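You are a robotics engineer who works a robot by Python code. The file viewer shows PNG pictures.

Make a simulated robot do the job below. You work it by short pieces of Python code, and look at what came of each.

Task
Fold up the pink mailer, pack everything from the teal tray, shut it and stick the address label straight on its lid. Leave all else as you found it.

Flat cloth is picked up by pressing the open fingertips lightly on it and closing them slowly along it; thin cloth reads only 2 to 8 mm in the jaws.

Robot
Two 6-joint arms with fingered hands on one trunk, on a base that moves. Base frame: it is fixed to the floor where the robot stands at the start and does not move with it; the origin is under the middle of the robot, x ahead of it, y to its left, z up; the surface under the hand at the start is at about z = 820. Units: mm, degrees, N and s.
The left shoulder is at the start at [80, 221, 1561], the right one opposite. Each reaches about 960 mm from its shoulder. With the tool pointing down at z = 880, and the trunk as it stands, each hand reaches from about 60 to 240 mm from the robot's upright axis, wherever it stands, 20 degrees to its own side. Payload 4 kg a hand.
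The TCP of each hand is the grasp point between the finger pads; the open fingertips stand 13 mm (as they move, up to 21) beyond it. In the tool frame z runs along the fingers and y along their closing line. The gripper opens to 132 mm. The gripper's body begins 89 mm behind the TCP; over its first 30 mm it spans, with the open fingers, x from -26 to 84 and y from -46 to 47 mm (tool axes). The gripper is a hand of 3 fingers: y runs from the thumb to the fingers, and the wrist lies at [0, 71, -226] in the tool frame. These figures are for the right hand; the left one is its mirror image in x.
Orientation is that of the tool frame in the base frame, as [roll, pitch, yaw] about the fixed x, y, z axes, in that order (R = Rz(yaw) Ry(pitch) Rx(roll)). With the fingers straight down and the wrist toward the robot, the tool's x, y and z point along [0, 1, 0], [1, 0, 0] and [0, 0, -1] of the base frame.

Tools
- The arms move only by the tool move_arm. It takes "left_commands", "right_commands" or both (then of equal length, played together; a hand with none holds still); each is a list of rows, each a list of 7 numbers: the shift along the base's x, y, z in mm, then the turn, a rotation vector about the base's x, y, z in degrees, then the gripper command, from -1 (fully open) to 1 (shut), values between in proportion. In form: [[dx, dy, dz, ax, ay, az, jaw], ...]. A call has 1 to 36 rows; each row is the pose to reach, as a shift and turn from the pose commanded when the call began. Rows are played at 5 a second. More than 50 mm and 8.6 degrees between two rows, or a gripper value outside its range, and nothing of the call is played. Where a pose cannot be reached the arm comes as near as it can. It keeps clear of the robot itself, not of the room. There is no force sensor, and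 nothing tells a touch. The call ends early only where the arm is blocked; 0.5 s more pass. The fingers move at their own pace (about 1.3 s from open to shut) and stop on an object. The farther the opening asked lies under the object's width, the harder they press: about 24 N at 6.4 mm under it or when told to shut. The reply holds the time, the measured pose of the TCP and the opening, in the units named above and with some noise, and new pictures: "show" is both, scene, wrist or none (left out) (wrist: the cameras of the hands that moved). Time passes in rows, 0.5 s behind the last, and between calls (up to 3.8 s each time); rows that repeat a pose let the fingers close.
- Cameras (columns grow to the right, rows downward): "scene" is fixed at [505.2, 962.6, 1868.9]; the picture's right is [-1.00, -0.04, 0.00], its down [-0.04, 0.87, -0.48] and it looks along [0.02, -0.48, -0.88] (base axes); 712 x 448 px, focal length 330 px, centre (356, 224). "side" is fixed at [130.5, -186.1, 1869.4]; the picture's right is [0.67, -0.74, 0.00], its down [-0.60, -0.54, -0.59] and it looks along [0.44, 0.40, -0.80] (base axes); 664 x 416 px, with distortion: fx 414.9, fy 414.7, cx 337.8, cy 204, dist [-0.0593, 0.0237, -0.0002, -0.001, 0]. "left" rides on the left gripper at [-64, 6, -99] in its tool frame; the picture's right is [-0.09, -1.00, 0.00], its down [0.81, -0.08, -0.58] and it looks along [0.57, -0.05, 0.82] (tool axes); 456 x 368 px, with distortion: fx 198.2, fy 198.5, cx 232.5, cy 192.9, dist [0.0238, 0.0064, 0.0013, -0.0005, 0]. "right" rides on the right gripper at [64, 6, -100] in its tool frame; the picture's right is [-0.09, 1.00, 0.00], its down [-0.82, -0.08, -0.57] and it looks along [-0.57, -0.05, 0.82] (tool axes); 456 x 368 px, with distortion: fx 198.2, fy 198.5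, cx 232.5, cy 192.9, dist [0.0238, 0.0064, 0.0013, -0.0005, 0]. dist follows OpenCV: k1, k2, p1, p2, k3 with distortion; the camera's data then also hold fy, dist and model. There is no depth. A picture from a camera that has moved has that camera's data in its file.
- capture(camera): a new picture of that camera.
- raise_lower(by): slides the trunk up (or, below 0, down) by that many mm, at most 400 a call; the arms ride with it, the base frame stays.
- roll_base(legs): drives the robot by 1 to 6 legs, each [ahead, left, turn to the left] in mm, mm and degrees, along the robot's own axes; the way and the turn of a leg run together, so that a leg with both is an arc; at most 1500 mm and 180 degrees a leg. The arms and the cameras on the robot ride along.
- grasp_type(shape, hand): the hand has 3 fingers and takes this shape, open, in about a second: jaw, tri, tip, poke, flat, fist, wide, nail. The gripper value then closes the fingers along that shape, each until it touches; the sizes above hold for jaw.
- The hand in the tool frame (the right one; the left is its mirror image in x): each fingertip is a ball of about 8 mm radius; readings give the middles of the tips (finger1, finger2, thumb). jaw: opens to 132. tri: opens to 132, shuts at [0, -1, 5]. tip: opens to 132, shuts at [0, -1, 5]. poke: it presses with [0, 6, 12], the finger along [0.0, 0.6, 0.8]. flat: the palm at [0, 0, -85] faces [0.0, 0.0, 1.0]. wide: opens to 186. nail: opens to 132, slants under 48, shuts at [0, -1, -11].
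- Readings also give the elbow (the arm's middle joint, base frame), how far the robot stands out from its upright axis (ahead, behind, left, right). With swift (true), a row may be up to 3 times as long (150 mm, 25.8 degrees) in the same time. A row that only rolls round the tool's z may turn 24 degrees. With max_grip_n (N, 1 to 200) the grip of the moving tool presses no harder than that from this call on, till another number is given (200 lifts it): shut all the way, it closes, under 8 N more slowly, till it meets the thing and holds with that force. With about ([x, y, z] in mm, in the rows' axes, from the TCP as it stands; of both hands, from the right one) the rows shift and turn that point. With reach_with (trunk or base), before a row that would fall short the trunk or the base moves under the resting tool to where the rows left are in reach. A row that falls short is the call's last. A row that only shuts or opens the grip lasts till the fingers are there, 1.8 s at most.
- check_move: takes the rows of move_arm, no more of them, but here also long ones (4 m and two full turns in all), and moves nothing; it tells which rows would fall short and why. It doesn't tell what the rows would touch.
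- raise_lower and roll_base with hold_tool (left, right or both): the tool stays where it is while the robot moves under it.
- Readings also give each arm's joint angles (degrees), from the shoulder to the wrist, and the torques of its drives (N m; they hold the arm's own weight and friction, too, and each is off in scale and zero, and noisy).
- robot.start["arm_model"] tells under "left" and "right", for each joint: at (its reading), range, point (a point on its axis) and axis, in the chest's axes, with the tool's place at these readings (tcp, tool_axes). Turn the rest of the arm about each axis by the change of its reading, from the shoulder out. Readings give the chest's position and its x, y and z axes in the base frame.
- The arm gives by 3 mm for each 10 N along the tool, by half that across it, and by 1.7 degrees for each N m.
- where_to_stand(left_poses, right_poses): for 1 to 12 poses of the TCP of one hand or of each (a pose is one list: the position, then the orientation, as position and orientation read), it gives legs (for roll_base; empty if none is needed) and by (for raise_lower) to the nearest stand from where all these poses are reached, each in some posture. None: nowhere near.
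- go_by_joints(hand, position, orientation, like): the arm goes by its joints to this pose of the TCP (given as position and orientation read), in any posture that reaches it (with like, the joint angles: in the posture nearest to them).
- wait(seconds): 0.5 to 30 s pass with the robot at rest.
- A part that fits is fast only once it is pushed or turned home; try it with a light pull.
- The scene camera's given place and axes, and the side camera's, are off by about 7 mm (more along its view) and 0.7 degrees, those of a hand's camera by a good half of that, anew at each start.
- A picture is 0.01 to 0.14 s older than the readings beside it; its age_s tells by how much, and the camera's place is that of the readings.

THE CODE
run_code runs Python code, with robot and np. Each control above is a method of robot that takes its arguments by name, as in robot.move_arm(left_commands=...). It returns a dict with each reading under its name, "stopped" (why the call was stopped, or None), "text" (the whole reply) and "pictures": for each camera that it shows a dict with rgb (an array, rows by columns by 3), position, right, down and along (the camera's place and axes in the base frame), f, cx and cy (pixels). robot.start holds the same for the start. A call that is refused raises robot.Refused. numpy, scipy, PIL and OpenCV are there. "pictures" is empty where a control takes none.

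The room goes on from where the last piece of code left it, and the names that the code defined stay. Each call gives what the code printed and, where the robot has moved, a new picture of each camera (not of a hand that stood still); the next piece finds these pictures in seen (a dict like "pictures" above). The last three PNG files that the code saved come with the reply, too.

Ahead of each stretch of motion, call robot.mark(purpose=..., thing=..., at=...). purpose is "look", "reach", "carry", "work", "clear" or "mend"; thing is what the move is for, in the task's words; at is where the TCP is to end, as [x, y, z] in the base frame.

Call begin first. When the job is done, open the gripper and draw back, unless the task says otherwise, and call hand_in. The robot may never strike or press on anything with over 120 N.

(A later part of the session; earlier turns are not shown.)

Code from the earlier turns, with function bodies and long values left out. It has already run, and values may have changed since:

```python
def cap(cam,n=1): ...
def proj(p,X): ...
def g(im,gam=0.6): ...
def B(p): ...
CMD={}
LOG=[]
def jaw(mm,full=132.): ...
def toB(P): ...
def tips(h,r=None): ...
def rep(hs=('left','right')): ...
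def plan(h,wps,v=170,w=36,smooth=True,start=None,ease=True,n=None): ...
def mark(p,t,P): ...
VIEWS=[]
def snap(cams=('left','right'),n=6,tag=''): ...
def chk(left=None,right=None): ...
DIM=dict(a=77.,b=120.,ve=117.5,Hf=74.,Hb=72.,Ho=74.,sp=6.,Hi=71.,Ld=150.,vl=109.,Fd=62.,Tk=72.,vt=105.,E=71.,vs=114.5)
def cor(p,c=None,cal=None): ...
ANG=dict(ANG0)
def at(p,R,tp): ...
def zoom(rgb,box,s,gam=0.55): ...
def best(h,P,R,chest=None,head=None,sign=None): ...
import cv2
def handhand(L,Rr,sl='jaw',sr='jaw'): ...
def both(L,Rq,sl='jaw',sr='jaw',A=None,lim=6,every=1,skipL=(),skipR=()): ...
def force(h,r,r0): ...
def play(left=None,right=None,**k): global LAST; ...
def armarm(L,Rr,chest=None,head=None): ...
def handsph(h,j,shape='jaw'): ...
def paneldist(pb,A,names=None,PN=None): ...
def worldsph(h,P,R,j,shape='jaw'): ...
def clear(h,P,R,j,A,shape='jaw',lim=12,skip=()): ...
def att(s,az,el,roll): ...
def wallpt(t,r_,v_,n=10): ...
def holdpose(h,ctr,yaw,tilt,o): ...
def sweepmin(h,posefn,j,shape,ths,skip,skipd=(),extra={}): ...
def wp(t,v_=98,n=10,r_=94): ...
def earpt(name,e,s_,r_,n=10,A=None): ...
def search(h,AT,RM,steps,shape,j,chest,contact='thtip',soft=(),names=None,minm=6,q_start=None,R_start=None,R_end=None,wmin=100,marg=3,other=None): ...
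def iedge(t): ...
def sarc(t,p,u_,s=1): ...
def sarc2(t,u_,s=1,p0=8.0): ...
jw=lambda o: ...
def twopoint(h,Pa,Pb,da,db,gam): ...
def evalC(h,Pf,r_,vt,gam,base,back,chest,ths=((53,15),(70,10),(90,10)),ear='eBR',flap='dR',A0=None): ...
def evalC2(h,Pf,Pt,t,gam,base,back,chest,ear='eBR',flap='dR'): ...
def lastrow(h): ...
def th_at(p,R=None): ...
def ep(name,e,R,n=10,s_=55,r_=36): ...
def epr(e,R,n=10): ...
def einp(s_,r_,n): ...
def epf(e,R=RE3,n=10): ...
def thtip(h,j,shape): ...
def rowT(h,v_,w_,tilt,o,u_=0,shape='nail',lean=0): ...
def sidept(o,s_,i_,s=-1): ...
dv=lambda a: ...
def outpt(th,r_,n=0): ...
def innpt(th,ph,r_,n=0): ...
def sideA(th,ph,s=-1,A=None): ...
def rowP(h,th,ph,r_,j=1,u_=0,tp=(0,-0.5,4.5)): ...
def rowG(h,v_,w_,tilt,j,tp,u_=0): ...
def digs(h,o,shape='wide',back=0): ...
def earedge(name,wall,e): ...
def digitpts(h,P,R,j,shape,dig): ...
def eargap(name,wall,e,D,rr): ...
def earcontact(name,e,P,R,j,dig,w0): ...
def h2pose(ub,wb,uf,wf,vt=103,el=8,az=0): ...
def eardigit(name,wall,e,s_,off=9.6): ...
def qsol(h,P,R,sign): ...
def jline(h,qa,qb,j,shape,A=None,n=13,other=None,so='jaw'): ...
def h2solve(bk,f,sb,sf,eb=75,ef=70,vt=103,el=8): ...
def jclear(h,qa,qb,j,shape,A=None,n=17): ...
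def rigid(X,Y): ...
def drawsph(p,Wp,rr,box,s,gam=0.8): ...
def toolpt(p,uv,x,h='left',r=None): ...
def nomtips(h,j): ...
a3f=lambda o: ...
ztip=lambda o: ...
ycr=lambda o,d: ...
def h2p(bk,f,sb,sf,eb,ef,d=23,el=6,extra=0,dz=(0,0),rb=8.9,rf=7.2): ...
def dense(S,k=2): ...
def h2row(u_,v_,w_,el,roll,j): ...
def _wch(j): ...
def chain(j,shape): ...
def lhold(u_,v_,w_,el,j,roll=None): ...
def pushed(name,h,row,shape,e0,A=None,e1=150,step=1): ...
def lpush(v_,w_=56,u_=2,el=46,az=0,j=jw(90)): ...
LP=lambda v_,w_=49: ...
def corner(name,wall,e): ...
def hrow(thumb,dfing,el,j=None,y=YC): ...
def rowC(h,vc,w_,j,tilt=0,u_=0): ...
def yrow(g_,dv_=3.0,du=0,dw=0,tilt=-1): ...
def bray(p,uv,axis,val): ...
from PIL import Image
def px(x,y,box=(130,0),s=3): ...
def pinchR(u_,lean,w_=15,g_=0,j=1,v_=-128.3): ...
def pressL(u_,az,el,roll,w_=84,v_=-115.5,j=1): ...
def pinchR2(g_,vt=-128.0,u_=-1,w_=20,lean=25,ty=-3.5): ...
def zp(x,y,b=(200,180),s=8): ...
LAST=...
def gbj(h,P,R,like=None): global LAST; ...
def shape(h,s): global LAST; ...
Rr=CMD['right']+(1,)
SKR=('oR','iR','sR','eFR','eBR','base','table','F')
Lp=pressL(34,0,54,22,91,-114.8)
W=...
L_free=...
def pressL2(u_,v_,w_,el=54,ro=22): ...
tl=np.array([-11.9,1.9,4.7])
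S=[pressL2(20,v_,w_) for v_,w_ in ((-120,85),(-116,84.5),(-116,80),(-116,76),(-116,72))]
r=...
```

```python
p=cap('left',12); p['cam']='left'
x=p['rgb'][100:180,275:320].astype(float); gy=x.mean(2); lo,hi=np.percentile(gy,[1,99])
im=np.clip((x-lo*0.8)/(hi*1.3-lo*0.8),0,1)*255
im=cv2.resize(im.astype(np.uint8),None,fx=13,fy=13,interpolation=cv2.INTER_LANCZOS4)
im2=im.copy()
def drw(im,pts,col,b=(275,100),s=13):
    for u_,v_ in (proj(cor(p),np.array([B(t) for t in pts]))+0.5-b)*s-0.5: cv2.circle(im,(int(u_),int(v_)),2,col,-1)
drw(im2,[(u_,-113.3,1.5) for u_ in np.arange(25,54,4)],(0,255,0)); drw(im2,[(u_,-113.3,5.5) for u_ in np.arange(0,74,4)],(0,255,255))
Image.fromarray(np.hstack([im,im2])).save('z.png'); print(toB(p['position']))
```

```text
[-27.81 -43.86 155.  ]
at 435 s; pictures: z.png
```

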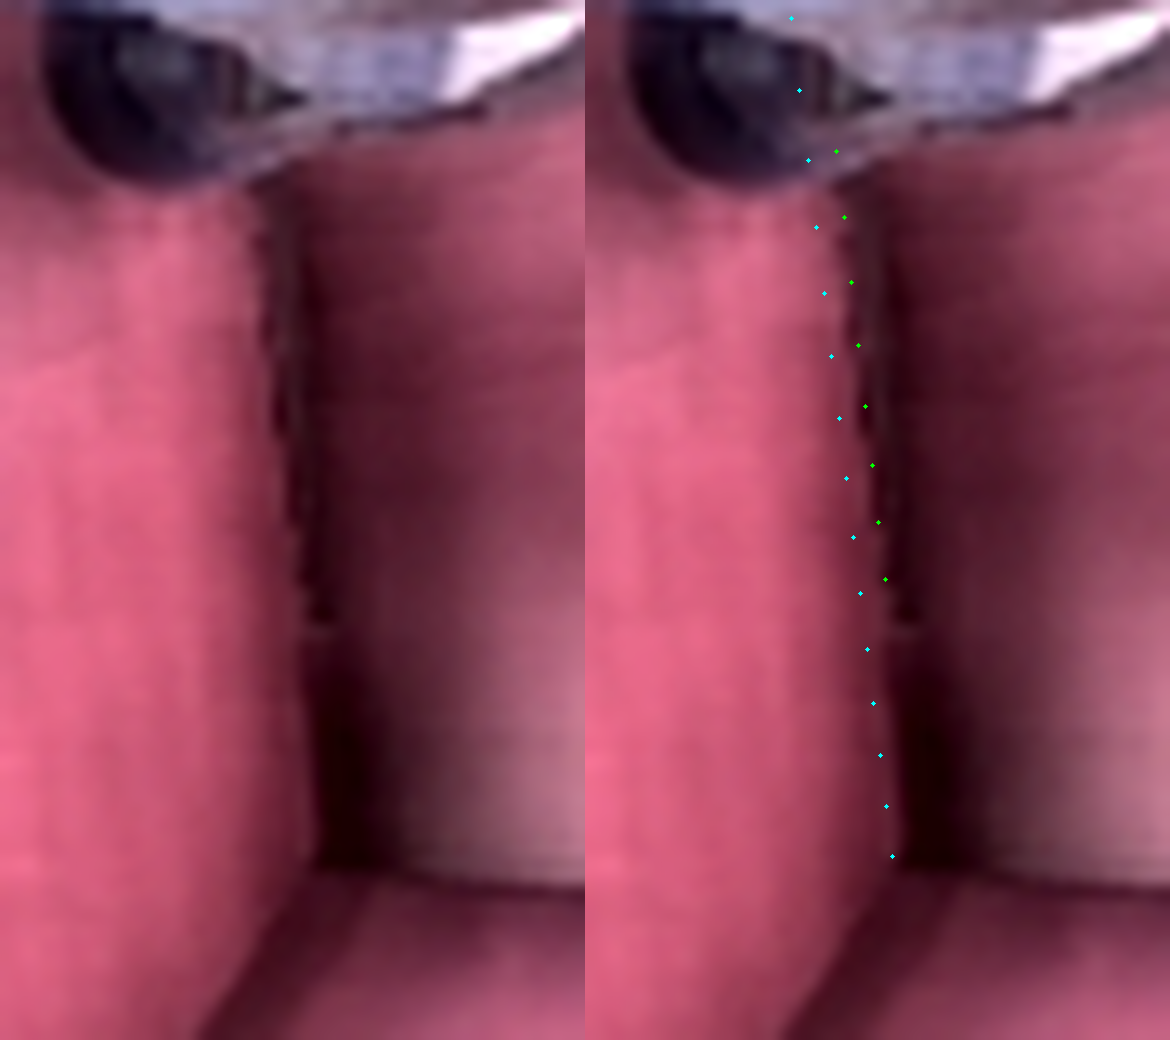

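```python
S=[pressL2(19,v_,w_) for v_,w_ in ((-114.5,69),(-113.3,66),(-112.5,63))]
print([armarm(s,Rr) for s in S],handhand(S[-1],Rr))
if chk(S,None):
    r=play(S,None); rep(); print(force('left',LAST,L_free))
    V=snap(('left','right'),3)
    Image.fromarray(zoom(V['right']['rgb'],(180,170,330,345),5,0.7)).save('z.png')
    Image.fromarray(zoom(V['left']['rgb'],(160,60,360,260),4,0.7)).save('l.png')
```

```text
[111, 109, 108] (12, 'f1tip', 'f21')
check: ok
t 435.8 stopped None chest [46.8, 201.1, 1542.0]
left tcpB [  33.9 -115.8   82.2] err [ 3.2 -3.9 13.8] [-0.8 -0.3  0.2] open 0.1 jaw
   tips tool [[-12.5, 9.8, 6.4], [12.4, 6.6, 6.0], [0.7, 6.9, -1.7]] 
   tips box [[18.7, -123.2, 79.7], [43.0, -128.0, 83.9], [32.0, -120.2, 87.5]]
   q [-31.7, 15.2, 0.0, 69.9, -8.6, -73.6, -74.8] tau [0.29, -2.03, -1.34, -4.32, -2.37, -1.71, -0.84]
right tcpB [   0.7 -122.1   20.1] err [ 0.2 -0.4 -0.8] [-0.2 -0.1 -0.2] open 8.8 jaw
   tips tool [[12.6, 17.0, 4.2], [-12.3, 15.7, 4.1], [0.5, -5.3, 2.9]] 
   tips box [[-9.7, -105.6, 10.9], [12.9, -105.8, 21.6], [1.7, -127.4, 17.3]]
   q [-30.2, -2.8, 0.0, 78.8, -46.9, -81.6, -42.5] tau [-0.46, 8.21, 0.6, 7.83, -0.81, -0.45, 0.07]
[  0.8   4.3 -27.3]
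at 436 s; pictures: scene, left, side, z.png, l.png
```

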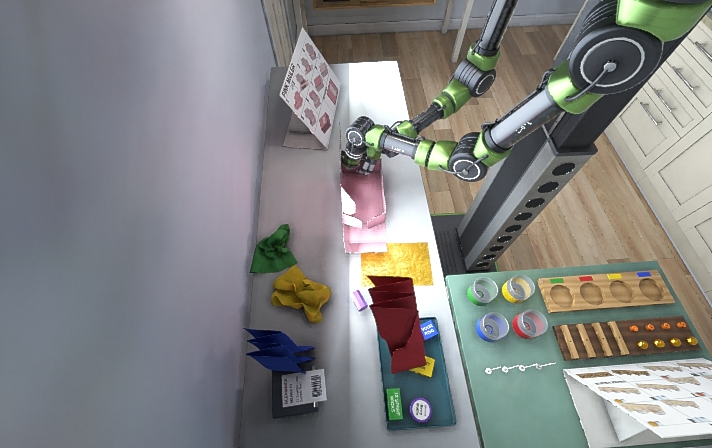

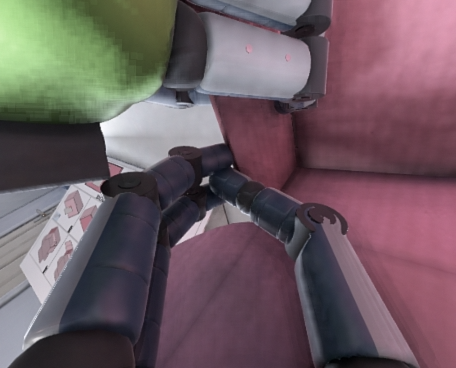

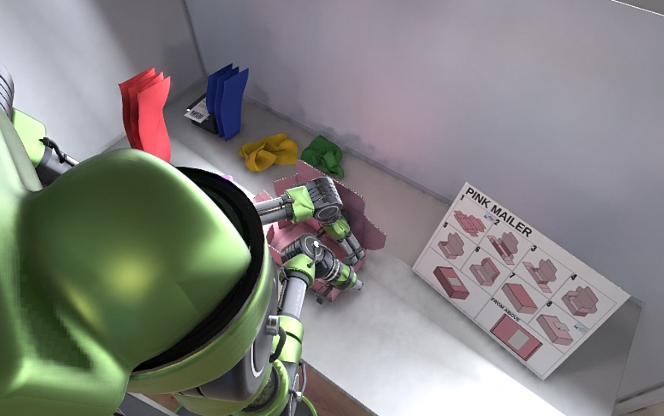

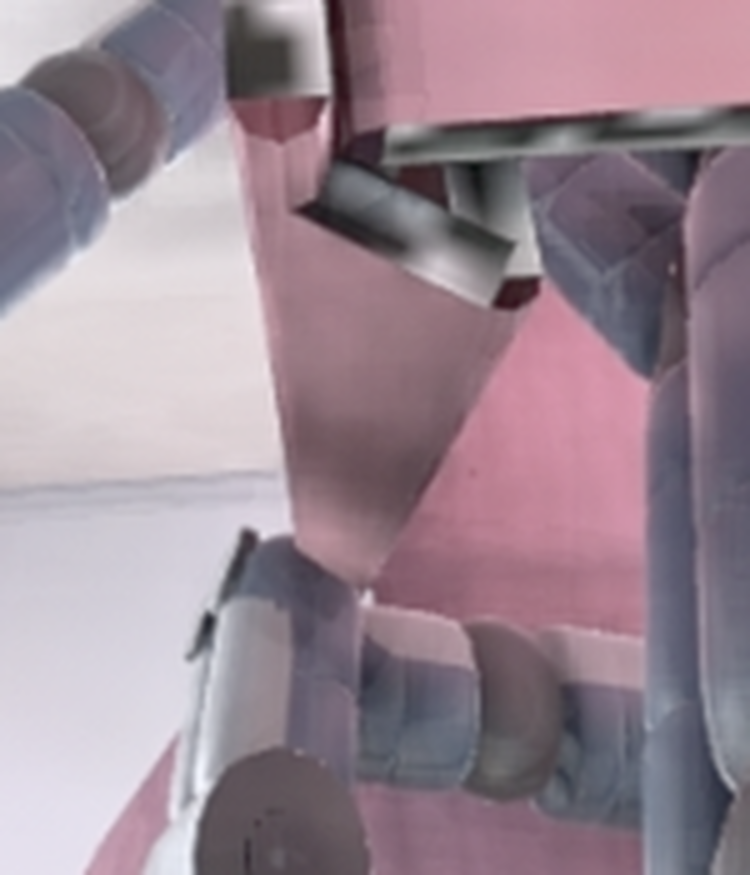

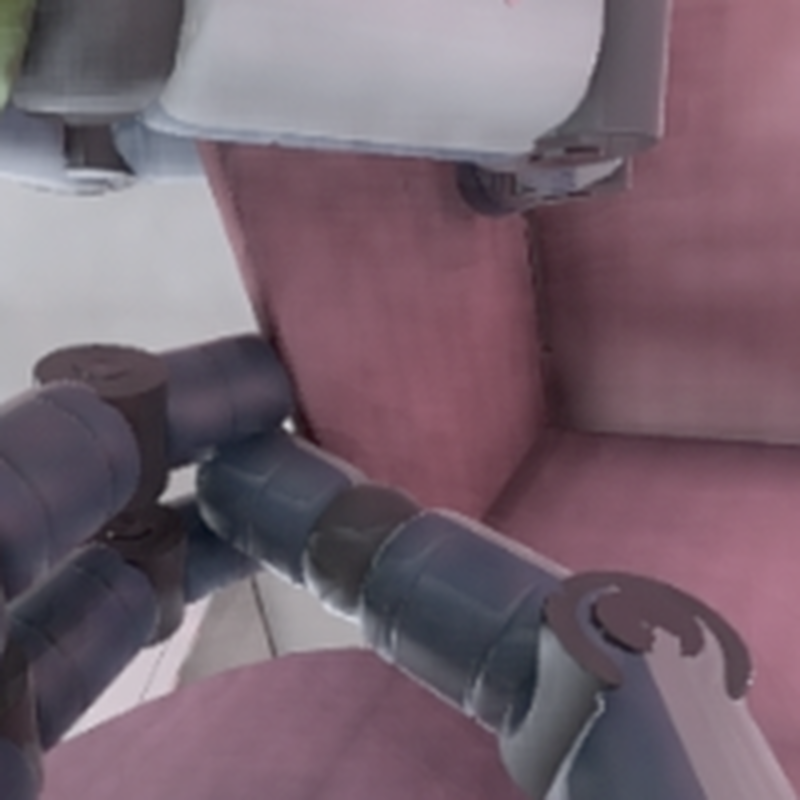

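```python
p=V['right']; im=zoom(p['rgb'],(180,170,330,345),5,0.7)
q=cor(p)
for t in tips('left'):
    uv=(proj(q,[t])[0]+0.5-[180,170])*5-0.5; dep=(t-q['position'])@q['along']; cv2.circle(im,(int(uv[0]),int(uv[1])),int(8/dep*198*5),(0,255,0),1); print(uv,dep)
for u_ in (-73.7,-40,20,73.7):
    uv=(proj(q,[B([u_,-115.3,74])])[0]+0.5-[180,170])*5-0.5; cv2.circle(im,(int(uv[0]),int(uv[1])),3,(255,255,0),-1)
Image.fromarray(im).save('z.png')
zq=lambda x,y: zp(x,y,(180,170),5)
print(bray(p,zq(505,308),0,-73.7),bray(p,zq(362,587),0,73.7),bray(p,zq(362,587),0,20))
p=V['left']; im=zoom(p['rgb'],(160,60,360,260),4,0.7); q=cor(p)
for t in tips('left'):
    uv=(proj(q,[t])[0]+0.5-[160,60])*4-0.5; dep=(t-q['position'])@q['along']; cv2.circle(im,(int(uv[0]),int(uv[1])),int(8/dep*198*4),(0,255,0),1)
for u_ in (-20,0,20,40):
    uv=(proj(q,[B([u_,-115.3,74])])[0]+0.5-[160,60])*4-0.5; cv2.circle(im,(int(uv[0]),int(uv[1])),3,(255,255,0),-1)
Image.fromarray(im).save('l.png')
```

```text
[281.02 626.77] 105.00815881081304
[249.84 676.79] 124.15491632649805
[315.43 710.94] 112.65811187967333
[ -73.7 -117.    72.8] [  73.7 -114.    68.2] [  20.  -116.7   72.2]
at 436 s; pictures: z.png, l.png
```

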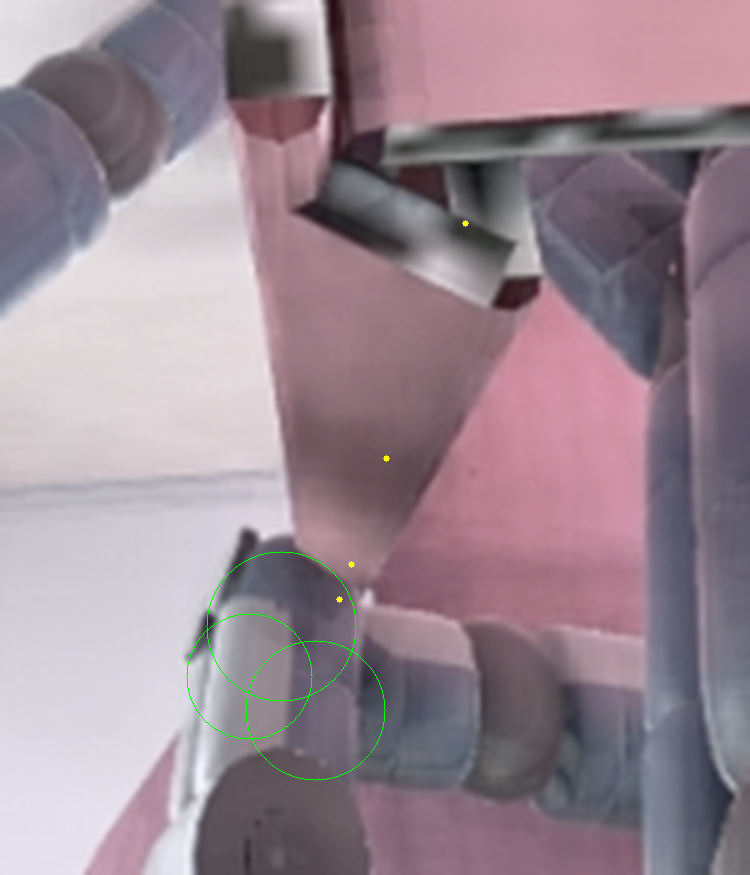

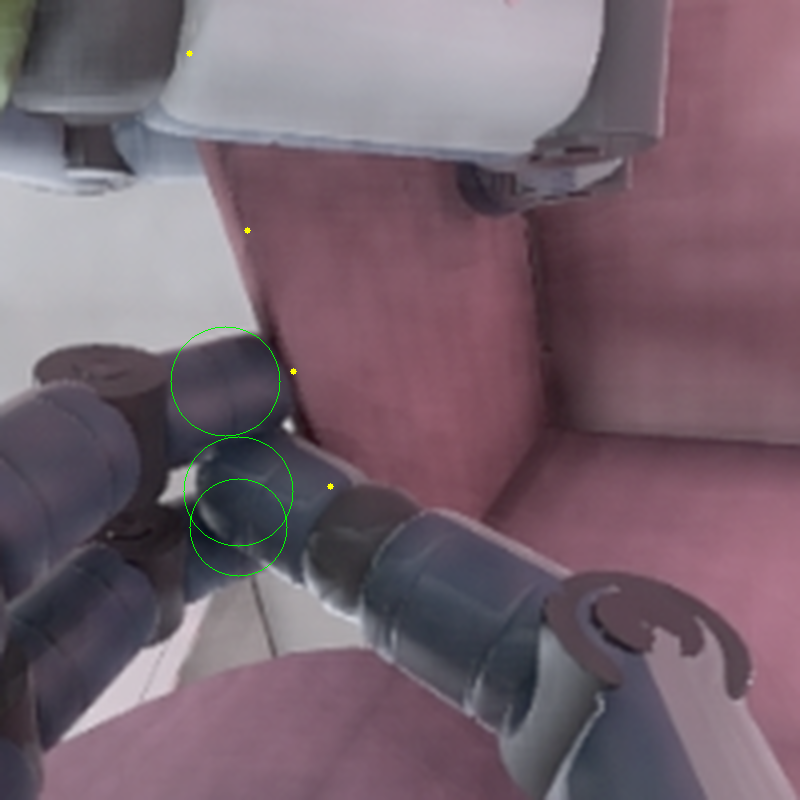

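```python
jL=jaw(18); nt,_=nomtips('left',jL); print(nt)
def pressL3(u_,v_,w_,el=40,ro=15,j=jL): return (*at([u_,v_,w_],att(1,0,el,ro),[0,-18.,5.2]),j)
for el,ro,ul in ((40,15,36),(35,15,36),(35,8,34),(30,8,34)):
    L=pressL3(ul,-122,82,el,ro); nm,pb,rr=worldsph('left',*L)
    print((el,ro),handhand(L,Rr),armarm(L,Rr),armarm(pressL3(ul,-122,58,el,ro),Rr),clear('left',*L,ANG,'jaw',10,('eFR','eBR','oR','sR','iR')), round(best('left',*L[:2],sign=-1)[0]))
    print('   ',[(n,list(np.round(x)),r_) for n,x,r_ in zip(nm,pb,rr) if n in('thtip','th2','th1','f1tip')])
```

```text
[[-12.4   9.1   5.7]
 [ 12.2   6.9   6. ]
 [ -0.6   5.5  -0.9]]
(40, 15) (23, 'f11', 'body') 120 113 neck/tuck:5 wrist/tuck:5 neck/lid:5 body/lid:8 44
    [('f1tip', [15.0, -142.0, 106.0], 8.0), ('th1', [42.0, -69.0, 99.0], 11.5), ('th1', [41.0, -76.0, 97.0], 11.0), ('th1', [40.0, -84.0, 95.0], 10.5), ('th1', [39.0, -92.0, 92.0], 10.0), ('th2', [38.0, -99.0, 90.0], 9.5), ('th2', [38.0, -105.0, 88.0], 9.125), ('th2', [37.0, -110.0, 86.0], 8.75), ('th2', [37.0, -116.0, 85.0], 8.375), ('thtip', [36.0, -121.0, 83.0], 8.0)]
(35, 15) (23, 'f11', 'body') 123 117 neck/lid:5 wrist/tuck:5 neck/tuck:5 body/lid:8 47
    [('f1tip', [15.0, -139.0, 107.0], 8.0), ('th1', [42.0, -67.0, 95.0], 11.5), ('th1', [41.0, -75.0, 93.0], 11.0), ('th1', [40.0, -83.0, 91.0], 10.5), ('th1', [39.0, -91.0, 90.0], 10.0), ('th2', [38.0, -99.0, 88.0], 9.5), ('th2', [38.0, -104.0, 87.0], 9.125), ('th2', [37.0, -110.0, 85.0], 8.75), ('th2', [37.0, -115.0, 84.0], 8.375), ('thtip', [36.0, -121.0, 83.0], 8.0)]
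(35, 8) (24, 'cam', 'body') 123 117 wrist/tuck:2 neck/lid:5 neck/tuck:5 43
    [('f1tip', [17.0, -141.0, 109.0], 8.0), ('th1', [37.0, -67.0, 94.0], 11.5), ('th1', [37.0, -75.0, 93.0], 11.0), ('th1', [36.0, -83.0, 91.0], 10.5), ('th1', [36.0, -91.0, 90.0], 10.0), ('th2', [35.0, -99.0, 88.0], 9.5), ('th2', [35.0, -104.0, 87.0], 9.125), ('th2', [35.0, -110.0, 85.0], 8.75), ('th2', [34.0, -115.0, 84.0], 8.375), ('thtip', [34.0, -121.0, 83.0], 8.0)]
(30, 8) (26, 'f12', 'body') 126 121 wrist/tuck:2 wrist/lid:4 neck/lid:5 neck/tuck:9 46
    [('f1tip', [17.0, -138.0, 111.0], 8.0), ('th1', [37.0, -66.0, 89.0], 11.5), ('th1', [37.0, -74.0, 88.0], 11.0), ('th1', [36.0, -82.0, 88.0], 10.5), ('th1', [36.0, -90.0, 87.0], 10.0), ('th2', [35.0, -98.0, 86.0], 9.5), ('th2', [35.0, -104.0, 85.0], 9.125), ('th2', [35.0, -110.0, 84.0], 8.75), ('th2', [34.0, -115.0, 83.0], 8.375), ('thtip', [34.0, -121.0, 83.0], 8.0)]
at 436 s; pictures: scene, side
```

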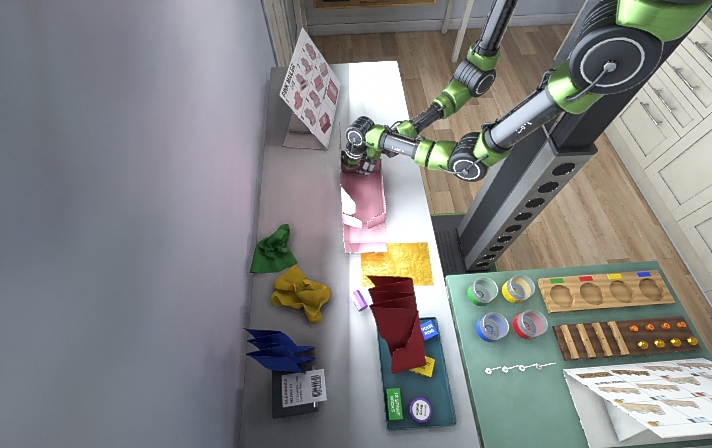

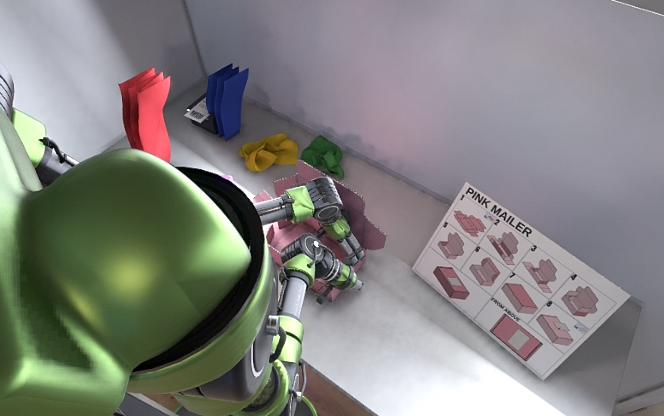

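```python
W=[(*pressL2(19,-117,87)[:2],1,100),(*pressL3(35,-122,92,36,13)[:2],jL),(*pressL3(35,-122,82,35,12)[:2],jL,45),(*pressL3(35,-121,66,35,12)[:2],jL,30)]
S=plan('left',W,v=120,ease=False)
both(S,None,'jaw','jaw',None,4,skipL=('eFR','eBR','oR','sR','iR'),skipR=SKR); print([armarm(s,Rr) for s in S])
if chk(S,None):
    mark('work','pink mailer, press the right wall\'s top',S[-1][0])
    r=play(S,None); rep(); print(force('left',LAST,L_free))
    V=snap(('left','right'),3)
    Image.fromarray(zoom(V['right']['rgb'],(180,170,330,345),5,0.7)).save('z.png')
    Image.fromarray(zoom(V['left']['rgb'],(200,60,400,260),4,0.7)).save('l.png')
```

```text
hand-hand min (19, 'f11', 'body') row 0 of 8
[119, 123, 124, 125, 124, 122, 120, 119]
check: ok
t 438.0 stopped None chest [46.7, 201.1, 1542.0]
left tcpB [  33.9 -128.2   90.8] err [ 2.6 -1.3  7.4] [-0.1 -0.5  0.4] open 14.4 jaw
   tips tool [[-12.8, 15.8, 6.3], [12.7, 17.1, 5.5], [0.3, -6.0, 0.0]] 
   tips box [[18.1, -140.8, 97.6], [42.8, -143.7, 103.6], [35.5, -124.9, 86.0]]
   q [-25.7, 13.5, 0.0, 68.1, 11.5, -67.7, -76.3] tau [-2.6, 2.2, -1.46, -1.02, -1.87, -0.91, -0.31]
right tcpB [   0.7 -122.3   20.2] err [ 0.2 -0.6 -0.7] [-0.2 -0.1 -0.3] open 8.6 jaw
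   tips tool [[12.5, 16.2, 4.1], [-12.1, 15.2, 4.1], [0.5, -5.3, 2.9]] 
   tips box [[-9.6, -106.5, 11.1], [12.7, -106.6, 21.6], [1.7, -127.6, 17.4]]
   q [-30.1, -2.9, 0.0, 79.0, -46.9, -81.6, -42.5] tau [-1.39, 9.98, 0.53, 7.16, -0.43, 0.14, 0.07]
[ -1.6  -1.  -19.5]
at 438 s; pictures: scene, left, side, z.png, l.png
```

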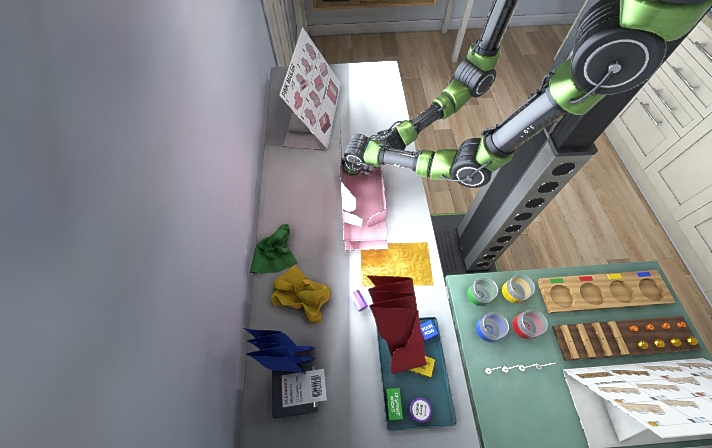

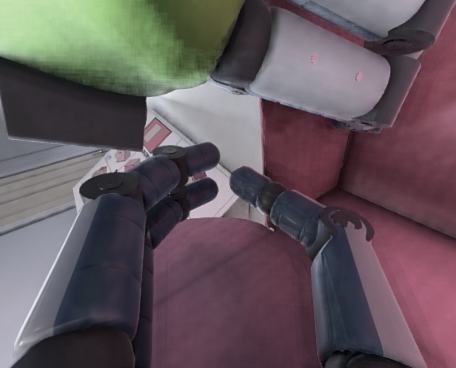

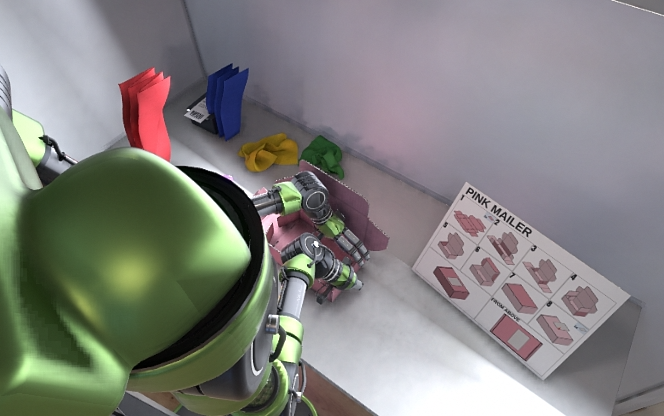

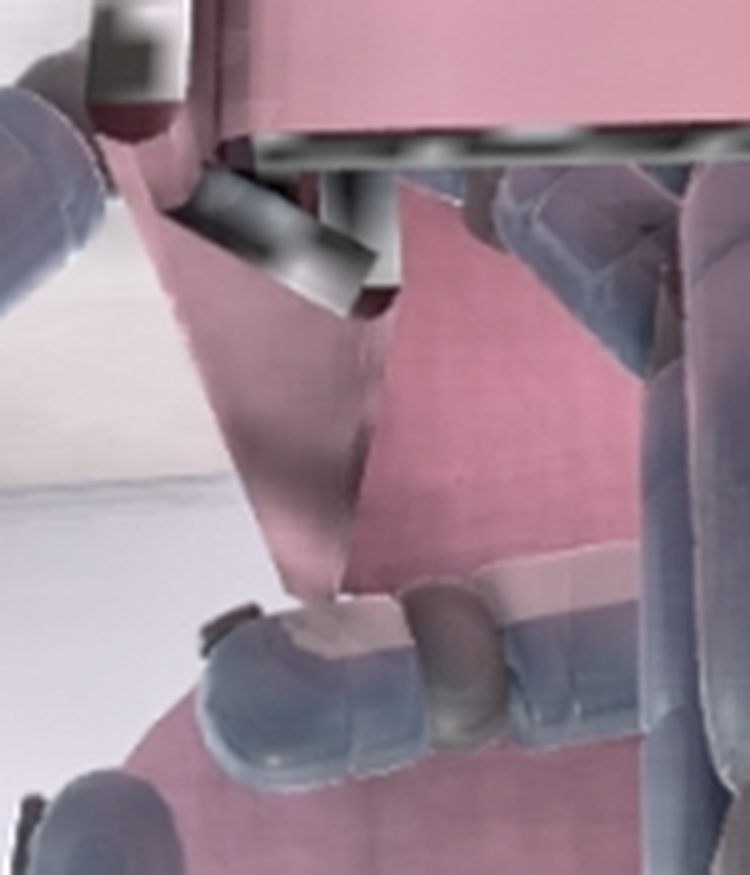

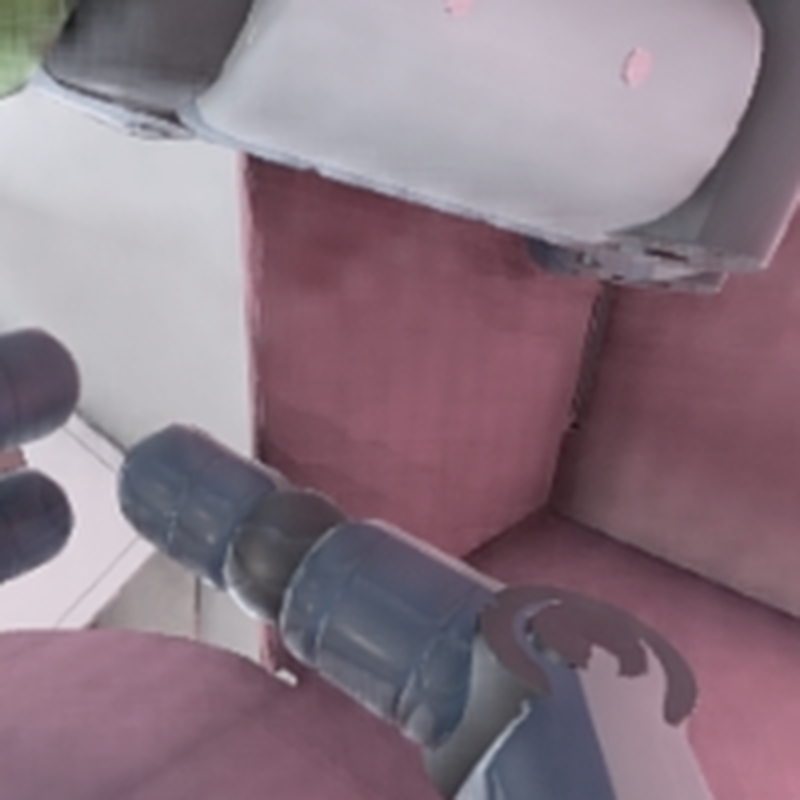

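```python
p=cap('left',16); p['cam']='left'
bx=(325,120,370,200)
x=p['rgb'][bx[1]:bx[3],bx[0]:bx[2]].astype(float); gy=x.mean(2); lo,hi=np.percentile(gy,[0.5,90])
im=np.clip((x-lo*0.5)/(hi*1.4-lo*0.5),0,1)*255
im=cv2.resize(im.astype(np.uint8),None,fx=13,fy=13,interpolation=cv2.INTER_LANCZOS4)
Image.fromarray(im).save('z.png'); print(toB(p['position']))
print(np.round(p['rgb'][140:185:3,336:356].mean(2)).astype(int))
```

```text
[-30.38 -43.44 142.5 ]
[[72 71 71 70 70 69 68 68 68 69 66 41 48 33 32 29 26 32 36 40]
 [69 69 68 69 68 67 67 66 67 64 50 37 30 31 29 25 28 32 36 39]
 [74 73 72 70 68 66 64 63 62 57 38 31 29 29 26 27 30 32 34 37]
 [79 78 76 73 68 64 62 60 59 41 32 31 29 26 27 31 34 35 37 40]
 [76 74 72 68 64 60 57 55 48 34 32 29 29 29 33 36 38 39 41 42]
 [76 73 69 65 61 57 56 52 36 31 28 29 25 28 33 36 38 41 42 43]
 [71 68 63 59 55 53 52 43 30 27 27 24 27 31 35 37 39 41 43 43]
 [67 63 59 55 52 51 45 25 26 24 22 25 30 33 36 39 39 42 41 41]
 [63 59 55 53 52 52 45 39 24 24 25 29 33 36 38 40 42 44 43 43]
 [60 56 54 52 49 42 31 25 20 26 31 35 37 39 41 43 44 45 45 45]
 [57 54 52 46 29 21 23 25 27 29 33 36 38 41 44 45 46 47 47 48]
 [52 50 48 36 20 20 22 24 27 31 35 38 41 45 46 46 47 48 50 52]
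 [48 48 43 23 21 22 24 27 32 37 38 40 43 44 46 46 48 51 54 58]
 [45 46 26 20 21 22 25 27 33 36 39 42 43 45 47 49 51 54 57 61]
 [39 30 21 20 21 22 25 28 34 37 39 42 44 46 48 49 52 55 59 62]]
at 438 s; pictures: z.png
```

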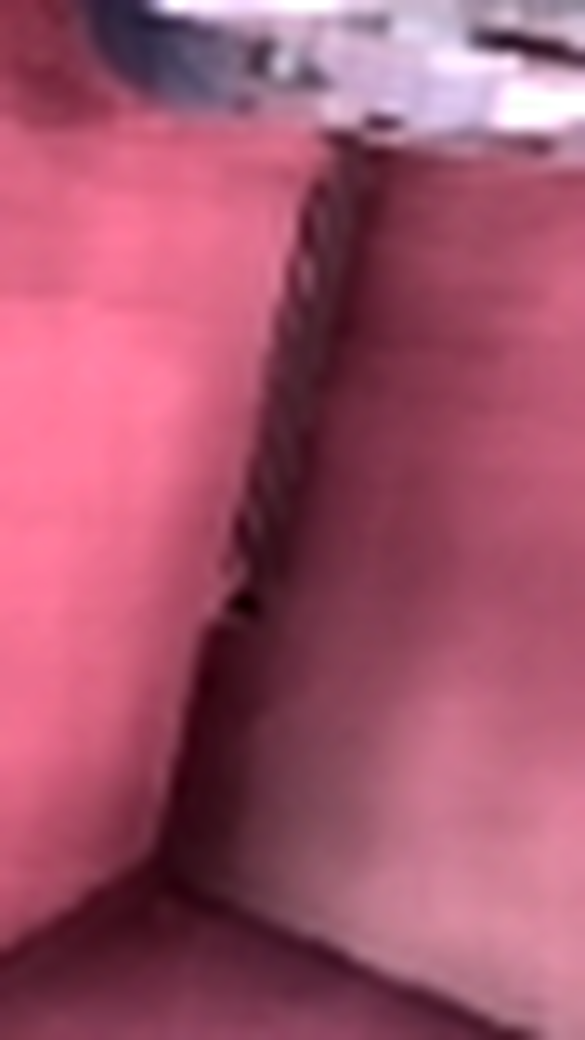

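```python
print(len(VIEWS),len(LOG))
hv=[(i,v) for i,v in enumerate(VIEWS) if v['cam'] in('left','right')]
print(len(hv))
sel=hv[-72:]
tiles=[]
for i,v in sel:
    t=cv2.resize(g(v['rgb'],0.75),(171,138),interpolation=cv2.INTER_AREA).copy(); cv2.putText(t,'%d%s'%(i,v['cam'][0]),(2,14),0,0.5,(0,255,0),2); tiles.append(t)
while len(tiles)%9: tiles.append(np.zeros_like(tiles[0]))
Image.fromarray(np.vstack([np.hstack(tiles[i:i+9]) for i in range(0,len(tiles),9)])).save('z.png')
```

```text
356 121
195
at 438 s; pictures: z.png
```

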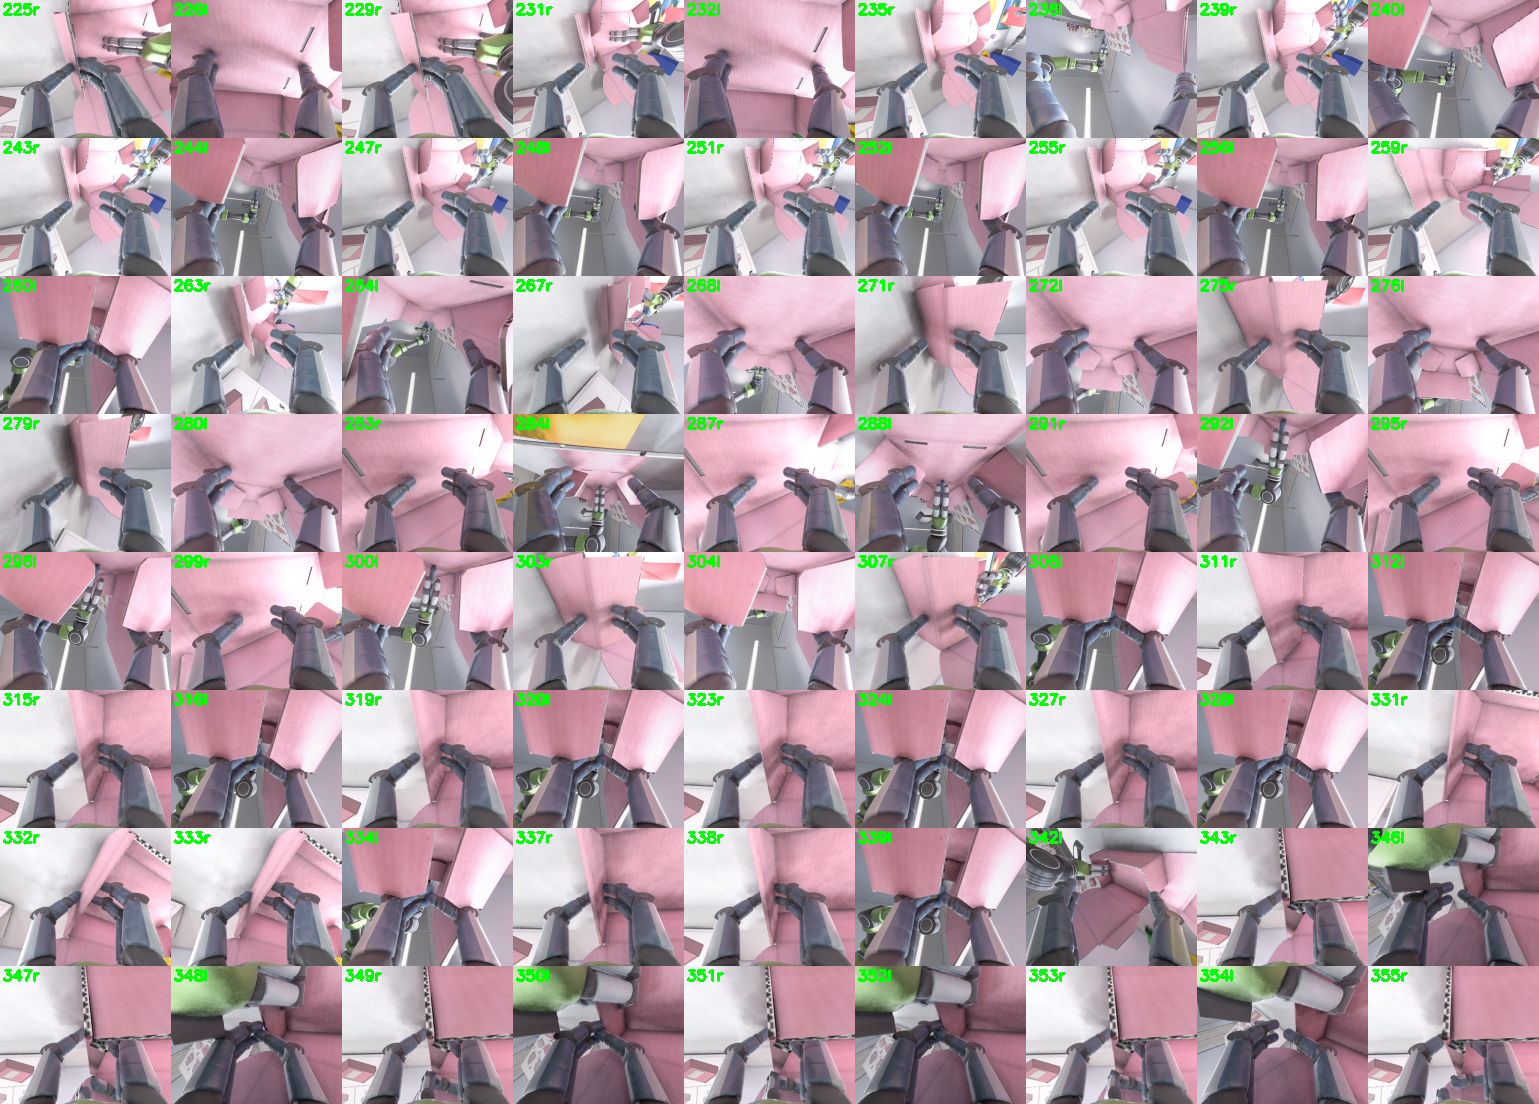

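```python
Image.fromarray(np.vstack([zoom(VIEWS[288]['rgb'],(100,55,380,115),5,0.8),zoom(VIEWS[284]['rgb'],(100,60,380,130),5,0.8),zoom(VIEWS[264]['rgb'],(176,0,456,60),5,0.8)])).save('z.png')
Image.fromarray(zoom(VIEWS[311]['rgb'],(150,0,400,300),3.5,0.8)).save('l.png')
Image.fromarray(zoom(VIEWS[271]['rgb'],(150,0,420,300),3.5,0.8)).save('o.png')
print(DIM)
```

```text
{'a': 76.71227650529207, 'b': 120.00669094049789, 've': 117.12653980980171, 'Hf': 72.70197648535084, 'Hb': 72.34991005283844, 'Ho': 74.5, 'sp': 6.0, 'Hi': 71.7, 'Ld': 148.222271427882, 'vl': 109.11113027263761, 'Fd': 64.04428174355282, 'Tk': 67.71402794512782, 'vt': 104.48746168022332, 'E': 72.2941783666863, 'vs': 114.55649480740374}
at 438 s; pictures: z.png, l.png, o.png
```

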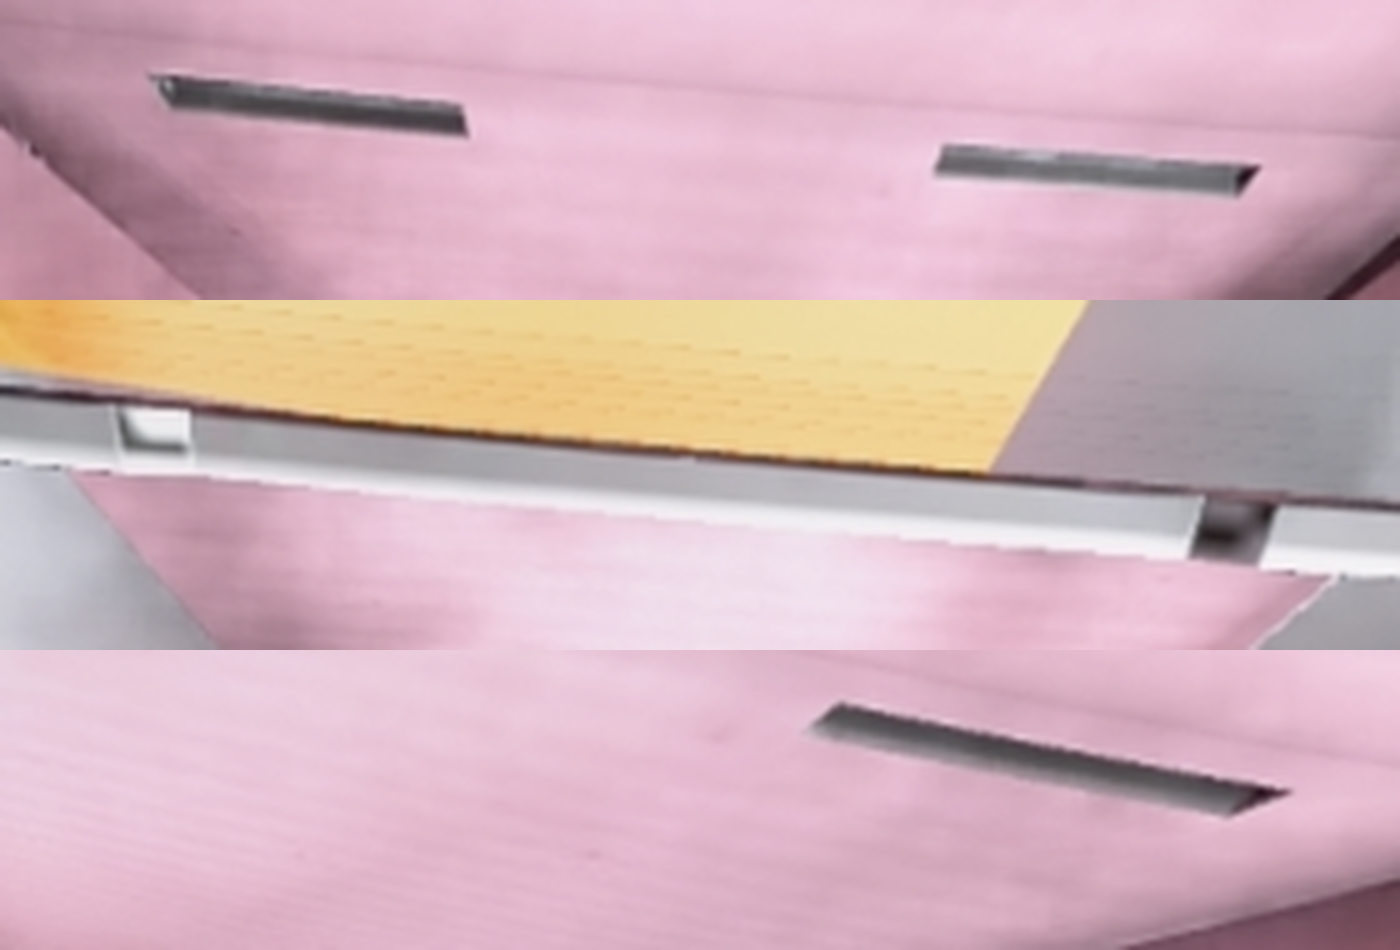

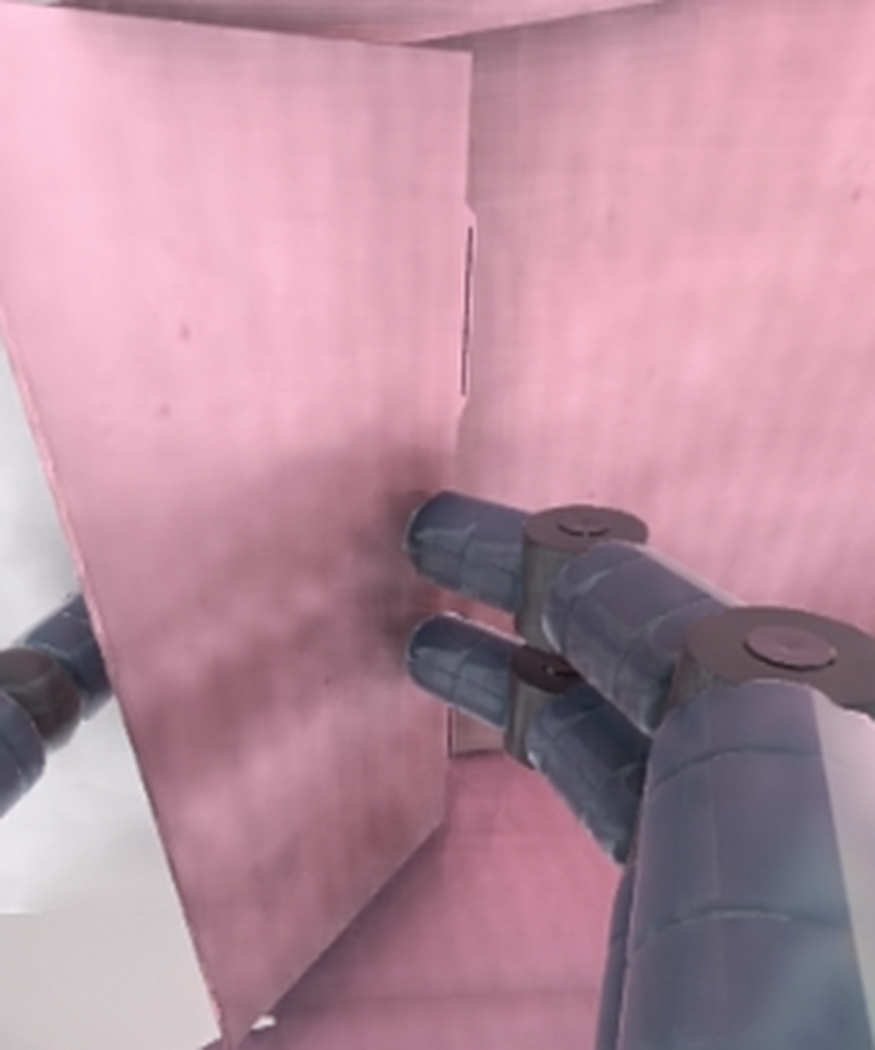

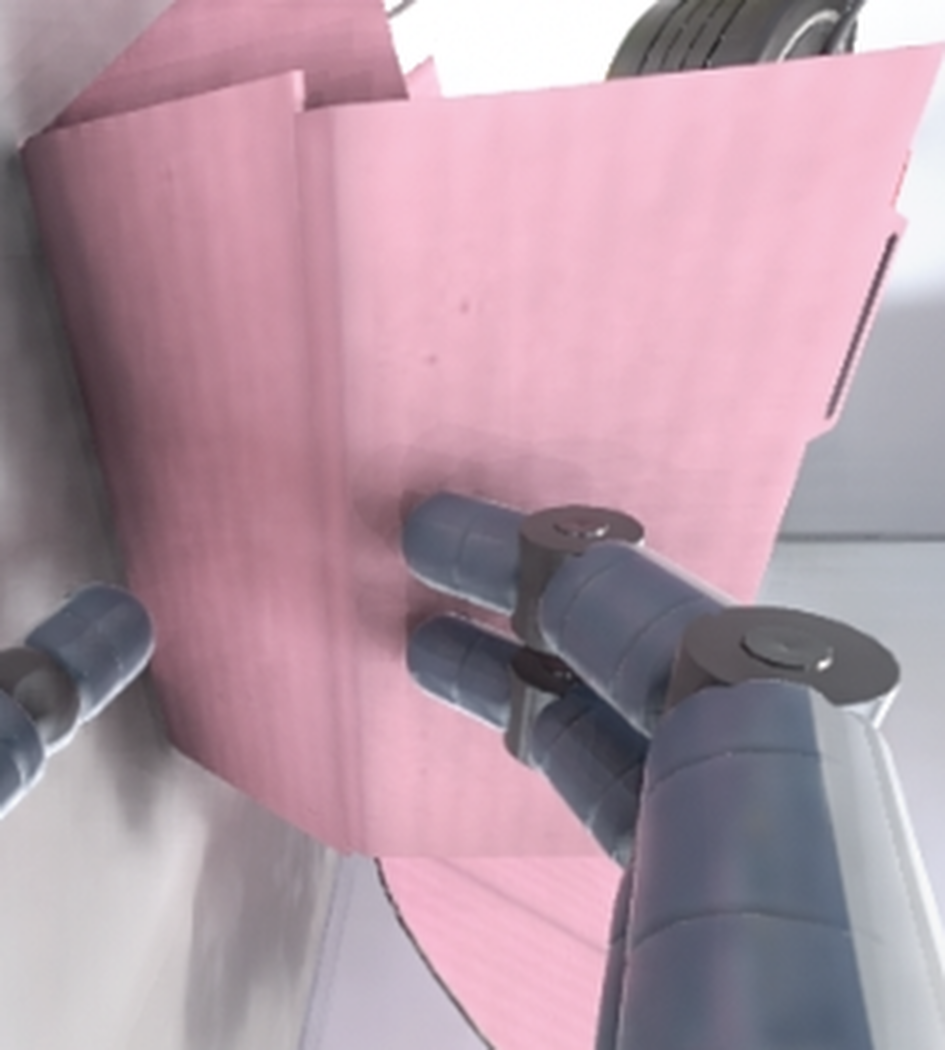

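```python
for s in handsph('left',jL,'jaw'): print(s[0],np.round(s[1],1),s[2])
```

```text
f10 [-12.  33. -92.] 13.0
f10 [-12.   34.4 -80.7] 12.625
f10 [-12.   35.9 -69.4] 12.25
f10 [-12.   37.3 -58.1] 11.875
f11 [-12.   38.8 -46.8] 11.5
f11 [-12.   35.5 -39.2] 11.0
f11 [-12.   32.2 -31.5] 10.5
f11 [-12.   28.9 -23.9] 10.0
f12 [-12.   25.6 -16.3] 9.5
f12 [-12.   23.4 -11. ] 9.125
f12 [-12.   21.3  -5.6] 8.75
f12 [-12.   19.1  -0.3] 8.375
f1tip [-12.  17.   5.] 8
f20 [ 12.  33. -92.] 13.0
f20 [ 12.   34.4 -80.7] 12.625
f20 [ 12.   35.9 -69.4] 12.25
f20 [ 12.   37.3 -58.1] 11.875
f21 [ 12.   38.8 -46.8] 11.5
f21 [ 12.   35.5 -39.2] 11.0
f21 [ 12.   32.2 -31.5] 10.5
f21 [ 12.   28.9 -23.9] 10.0
f22 [ 12.   25.6 -16.3] 9.5
f22 [ 12.   23.4 -11. ] 9.125
f22 [12.  21.3 -5.6] 8.75
f22 [12.  19.1 -0.3] 8.375
f2tip [12. 17.  5.] 8
th0 [  0. -33. -92.] 13.0
th0 [  0.  -34.7 -80.7] 12.625
th0 [  0.  -36.4 -69.4] 12.25
th0 [  0.  -38.1 -58.1] 11.875
th1 [  0.  -39.8 -46.8] 11.5
th1 [  0.  -36.5 -39.4] 11.0
th1 [  0.  -33.2 -32. ] 10.5
th1 [  0.  -29.9 -24.7] 10.0
th2 [  0.  -26.6 -17.3] 9.5
th2 [  0.  -24.4 -12. ] 9.125
th2 [  0.  -22.3  -6.6] 8.75
th2 [  0.  -20.1  -1.3] 8.375
thtip [  0. -18.   4.] 8
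body [   0  -20 -114] 28
body [   0  -20 -130] 28
body [   0    0 -114] 28
body [   0    0 -130] 28
body [   0   20 -114] 28
body [   0   20 -130] 28
cam [ -45    6 -106] 18
cam [ -68    6 -106] 18
neck [   0    0 -155] 36
neck [   0    0 -180] 36
neck [   0    0 -205] 36
wrist [   0   25 -226] 42
wrist [   0   71 -226] 48
at 438 s; pictures: none, as the robot has not moved
```

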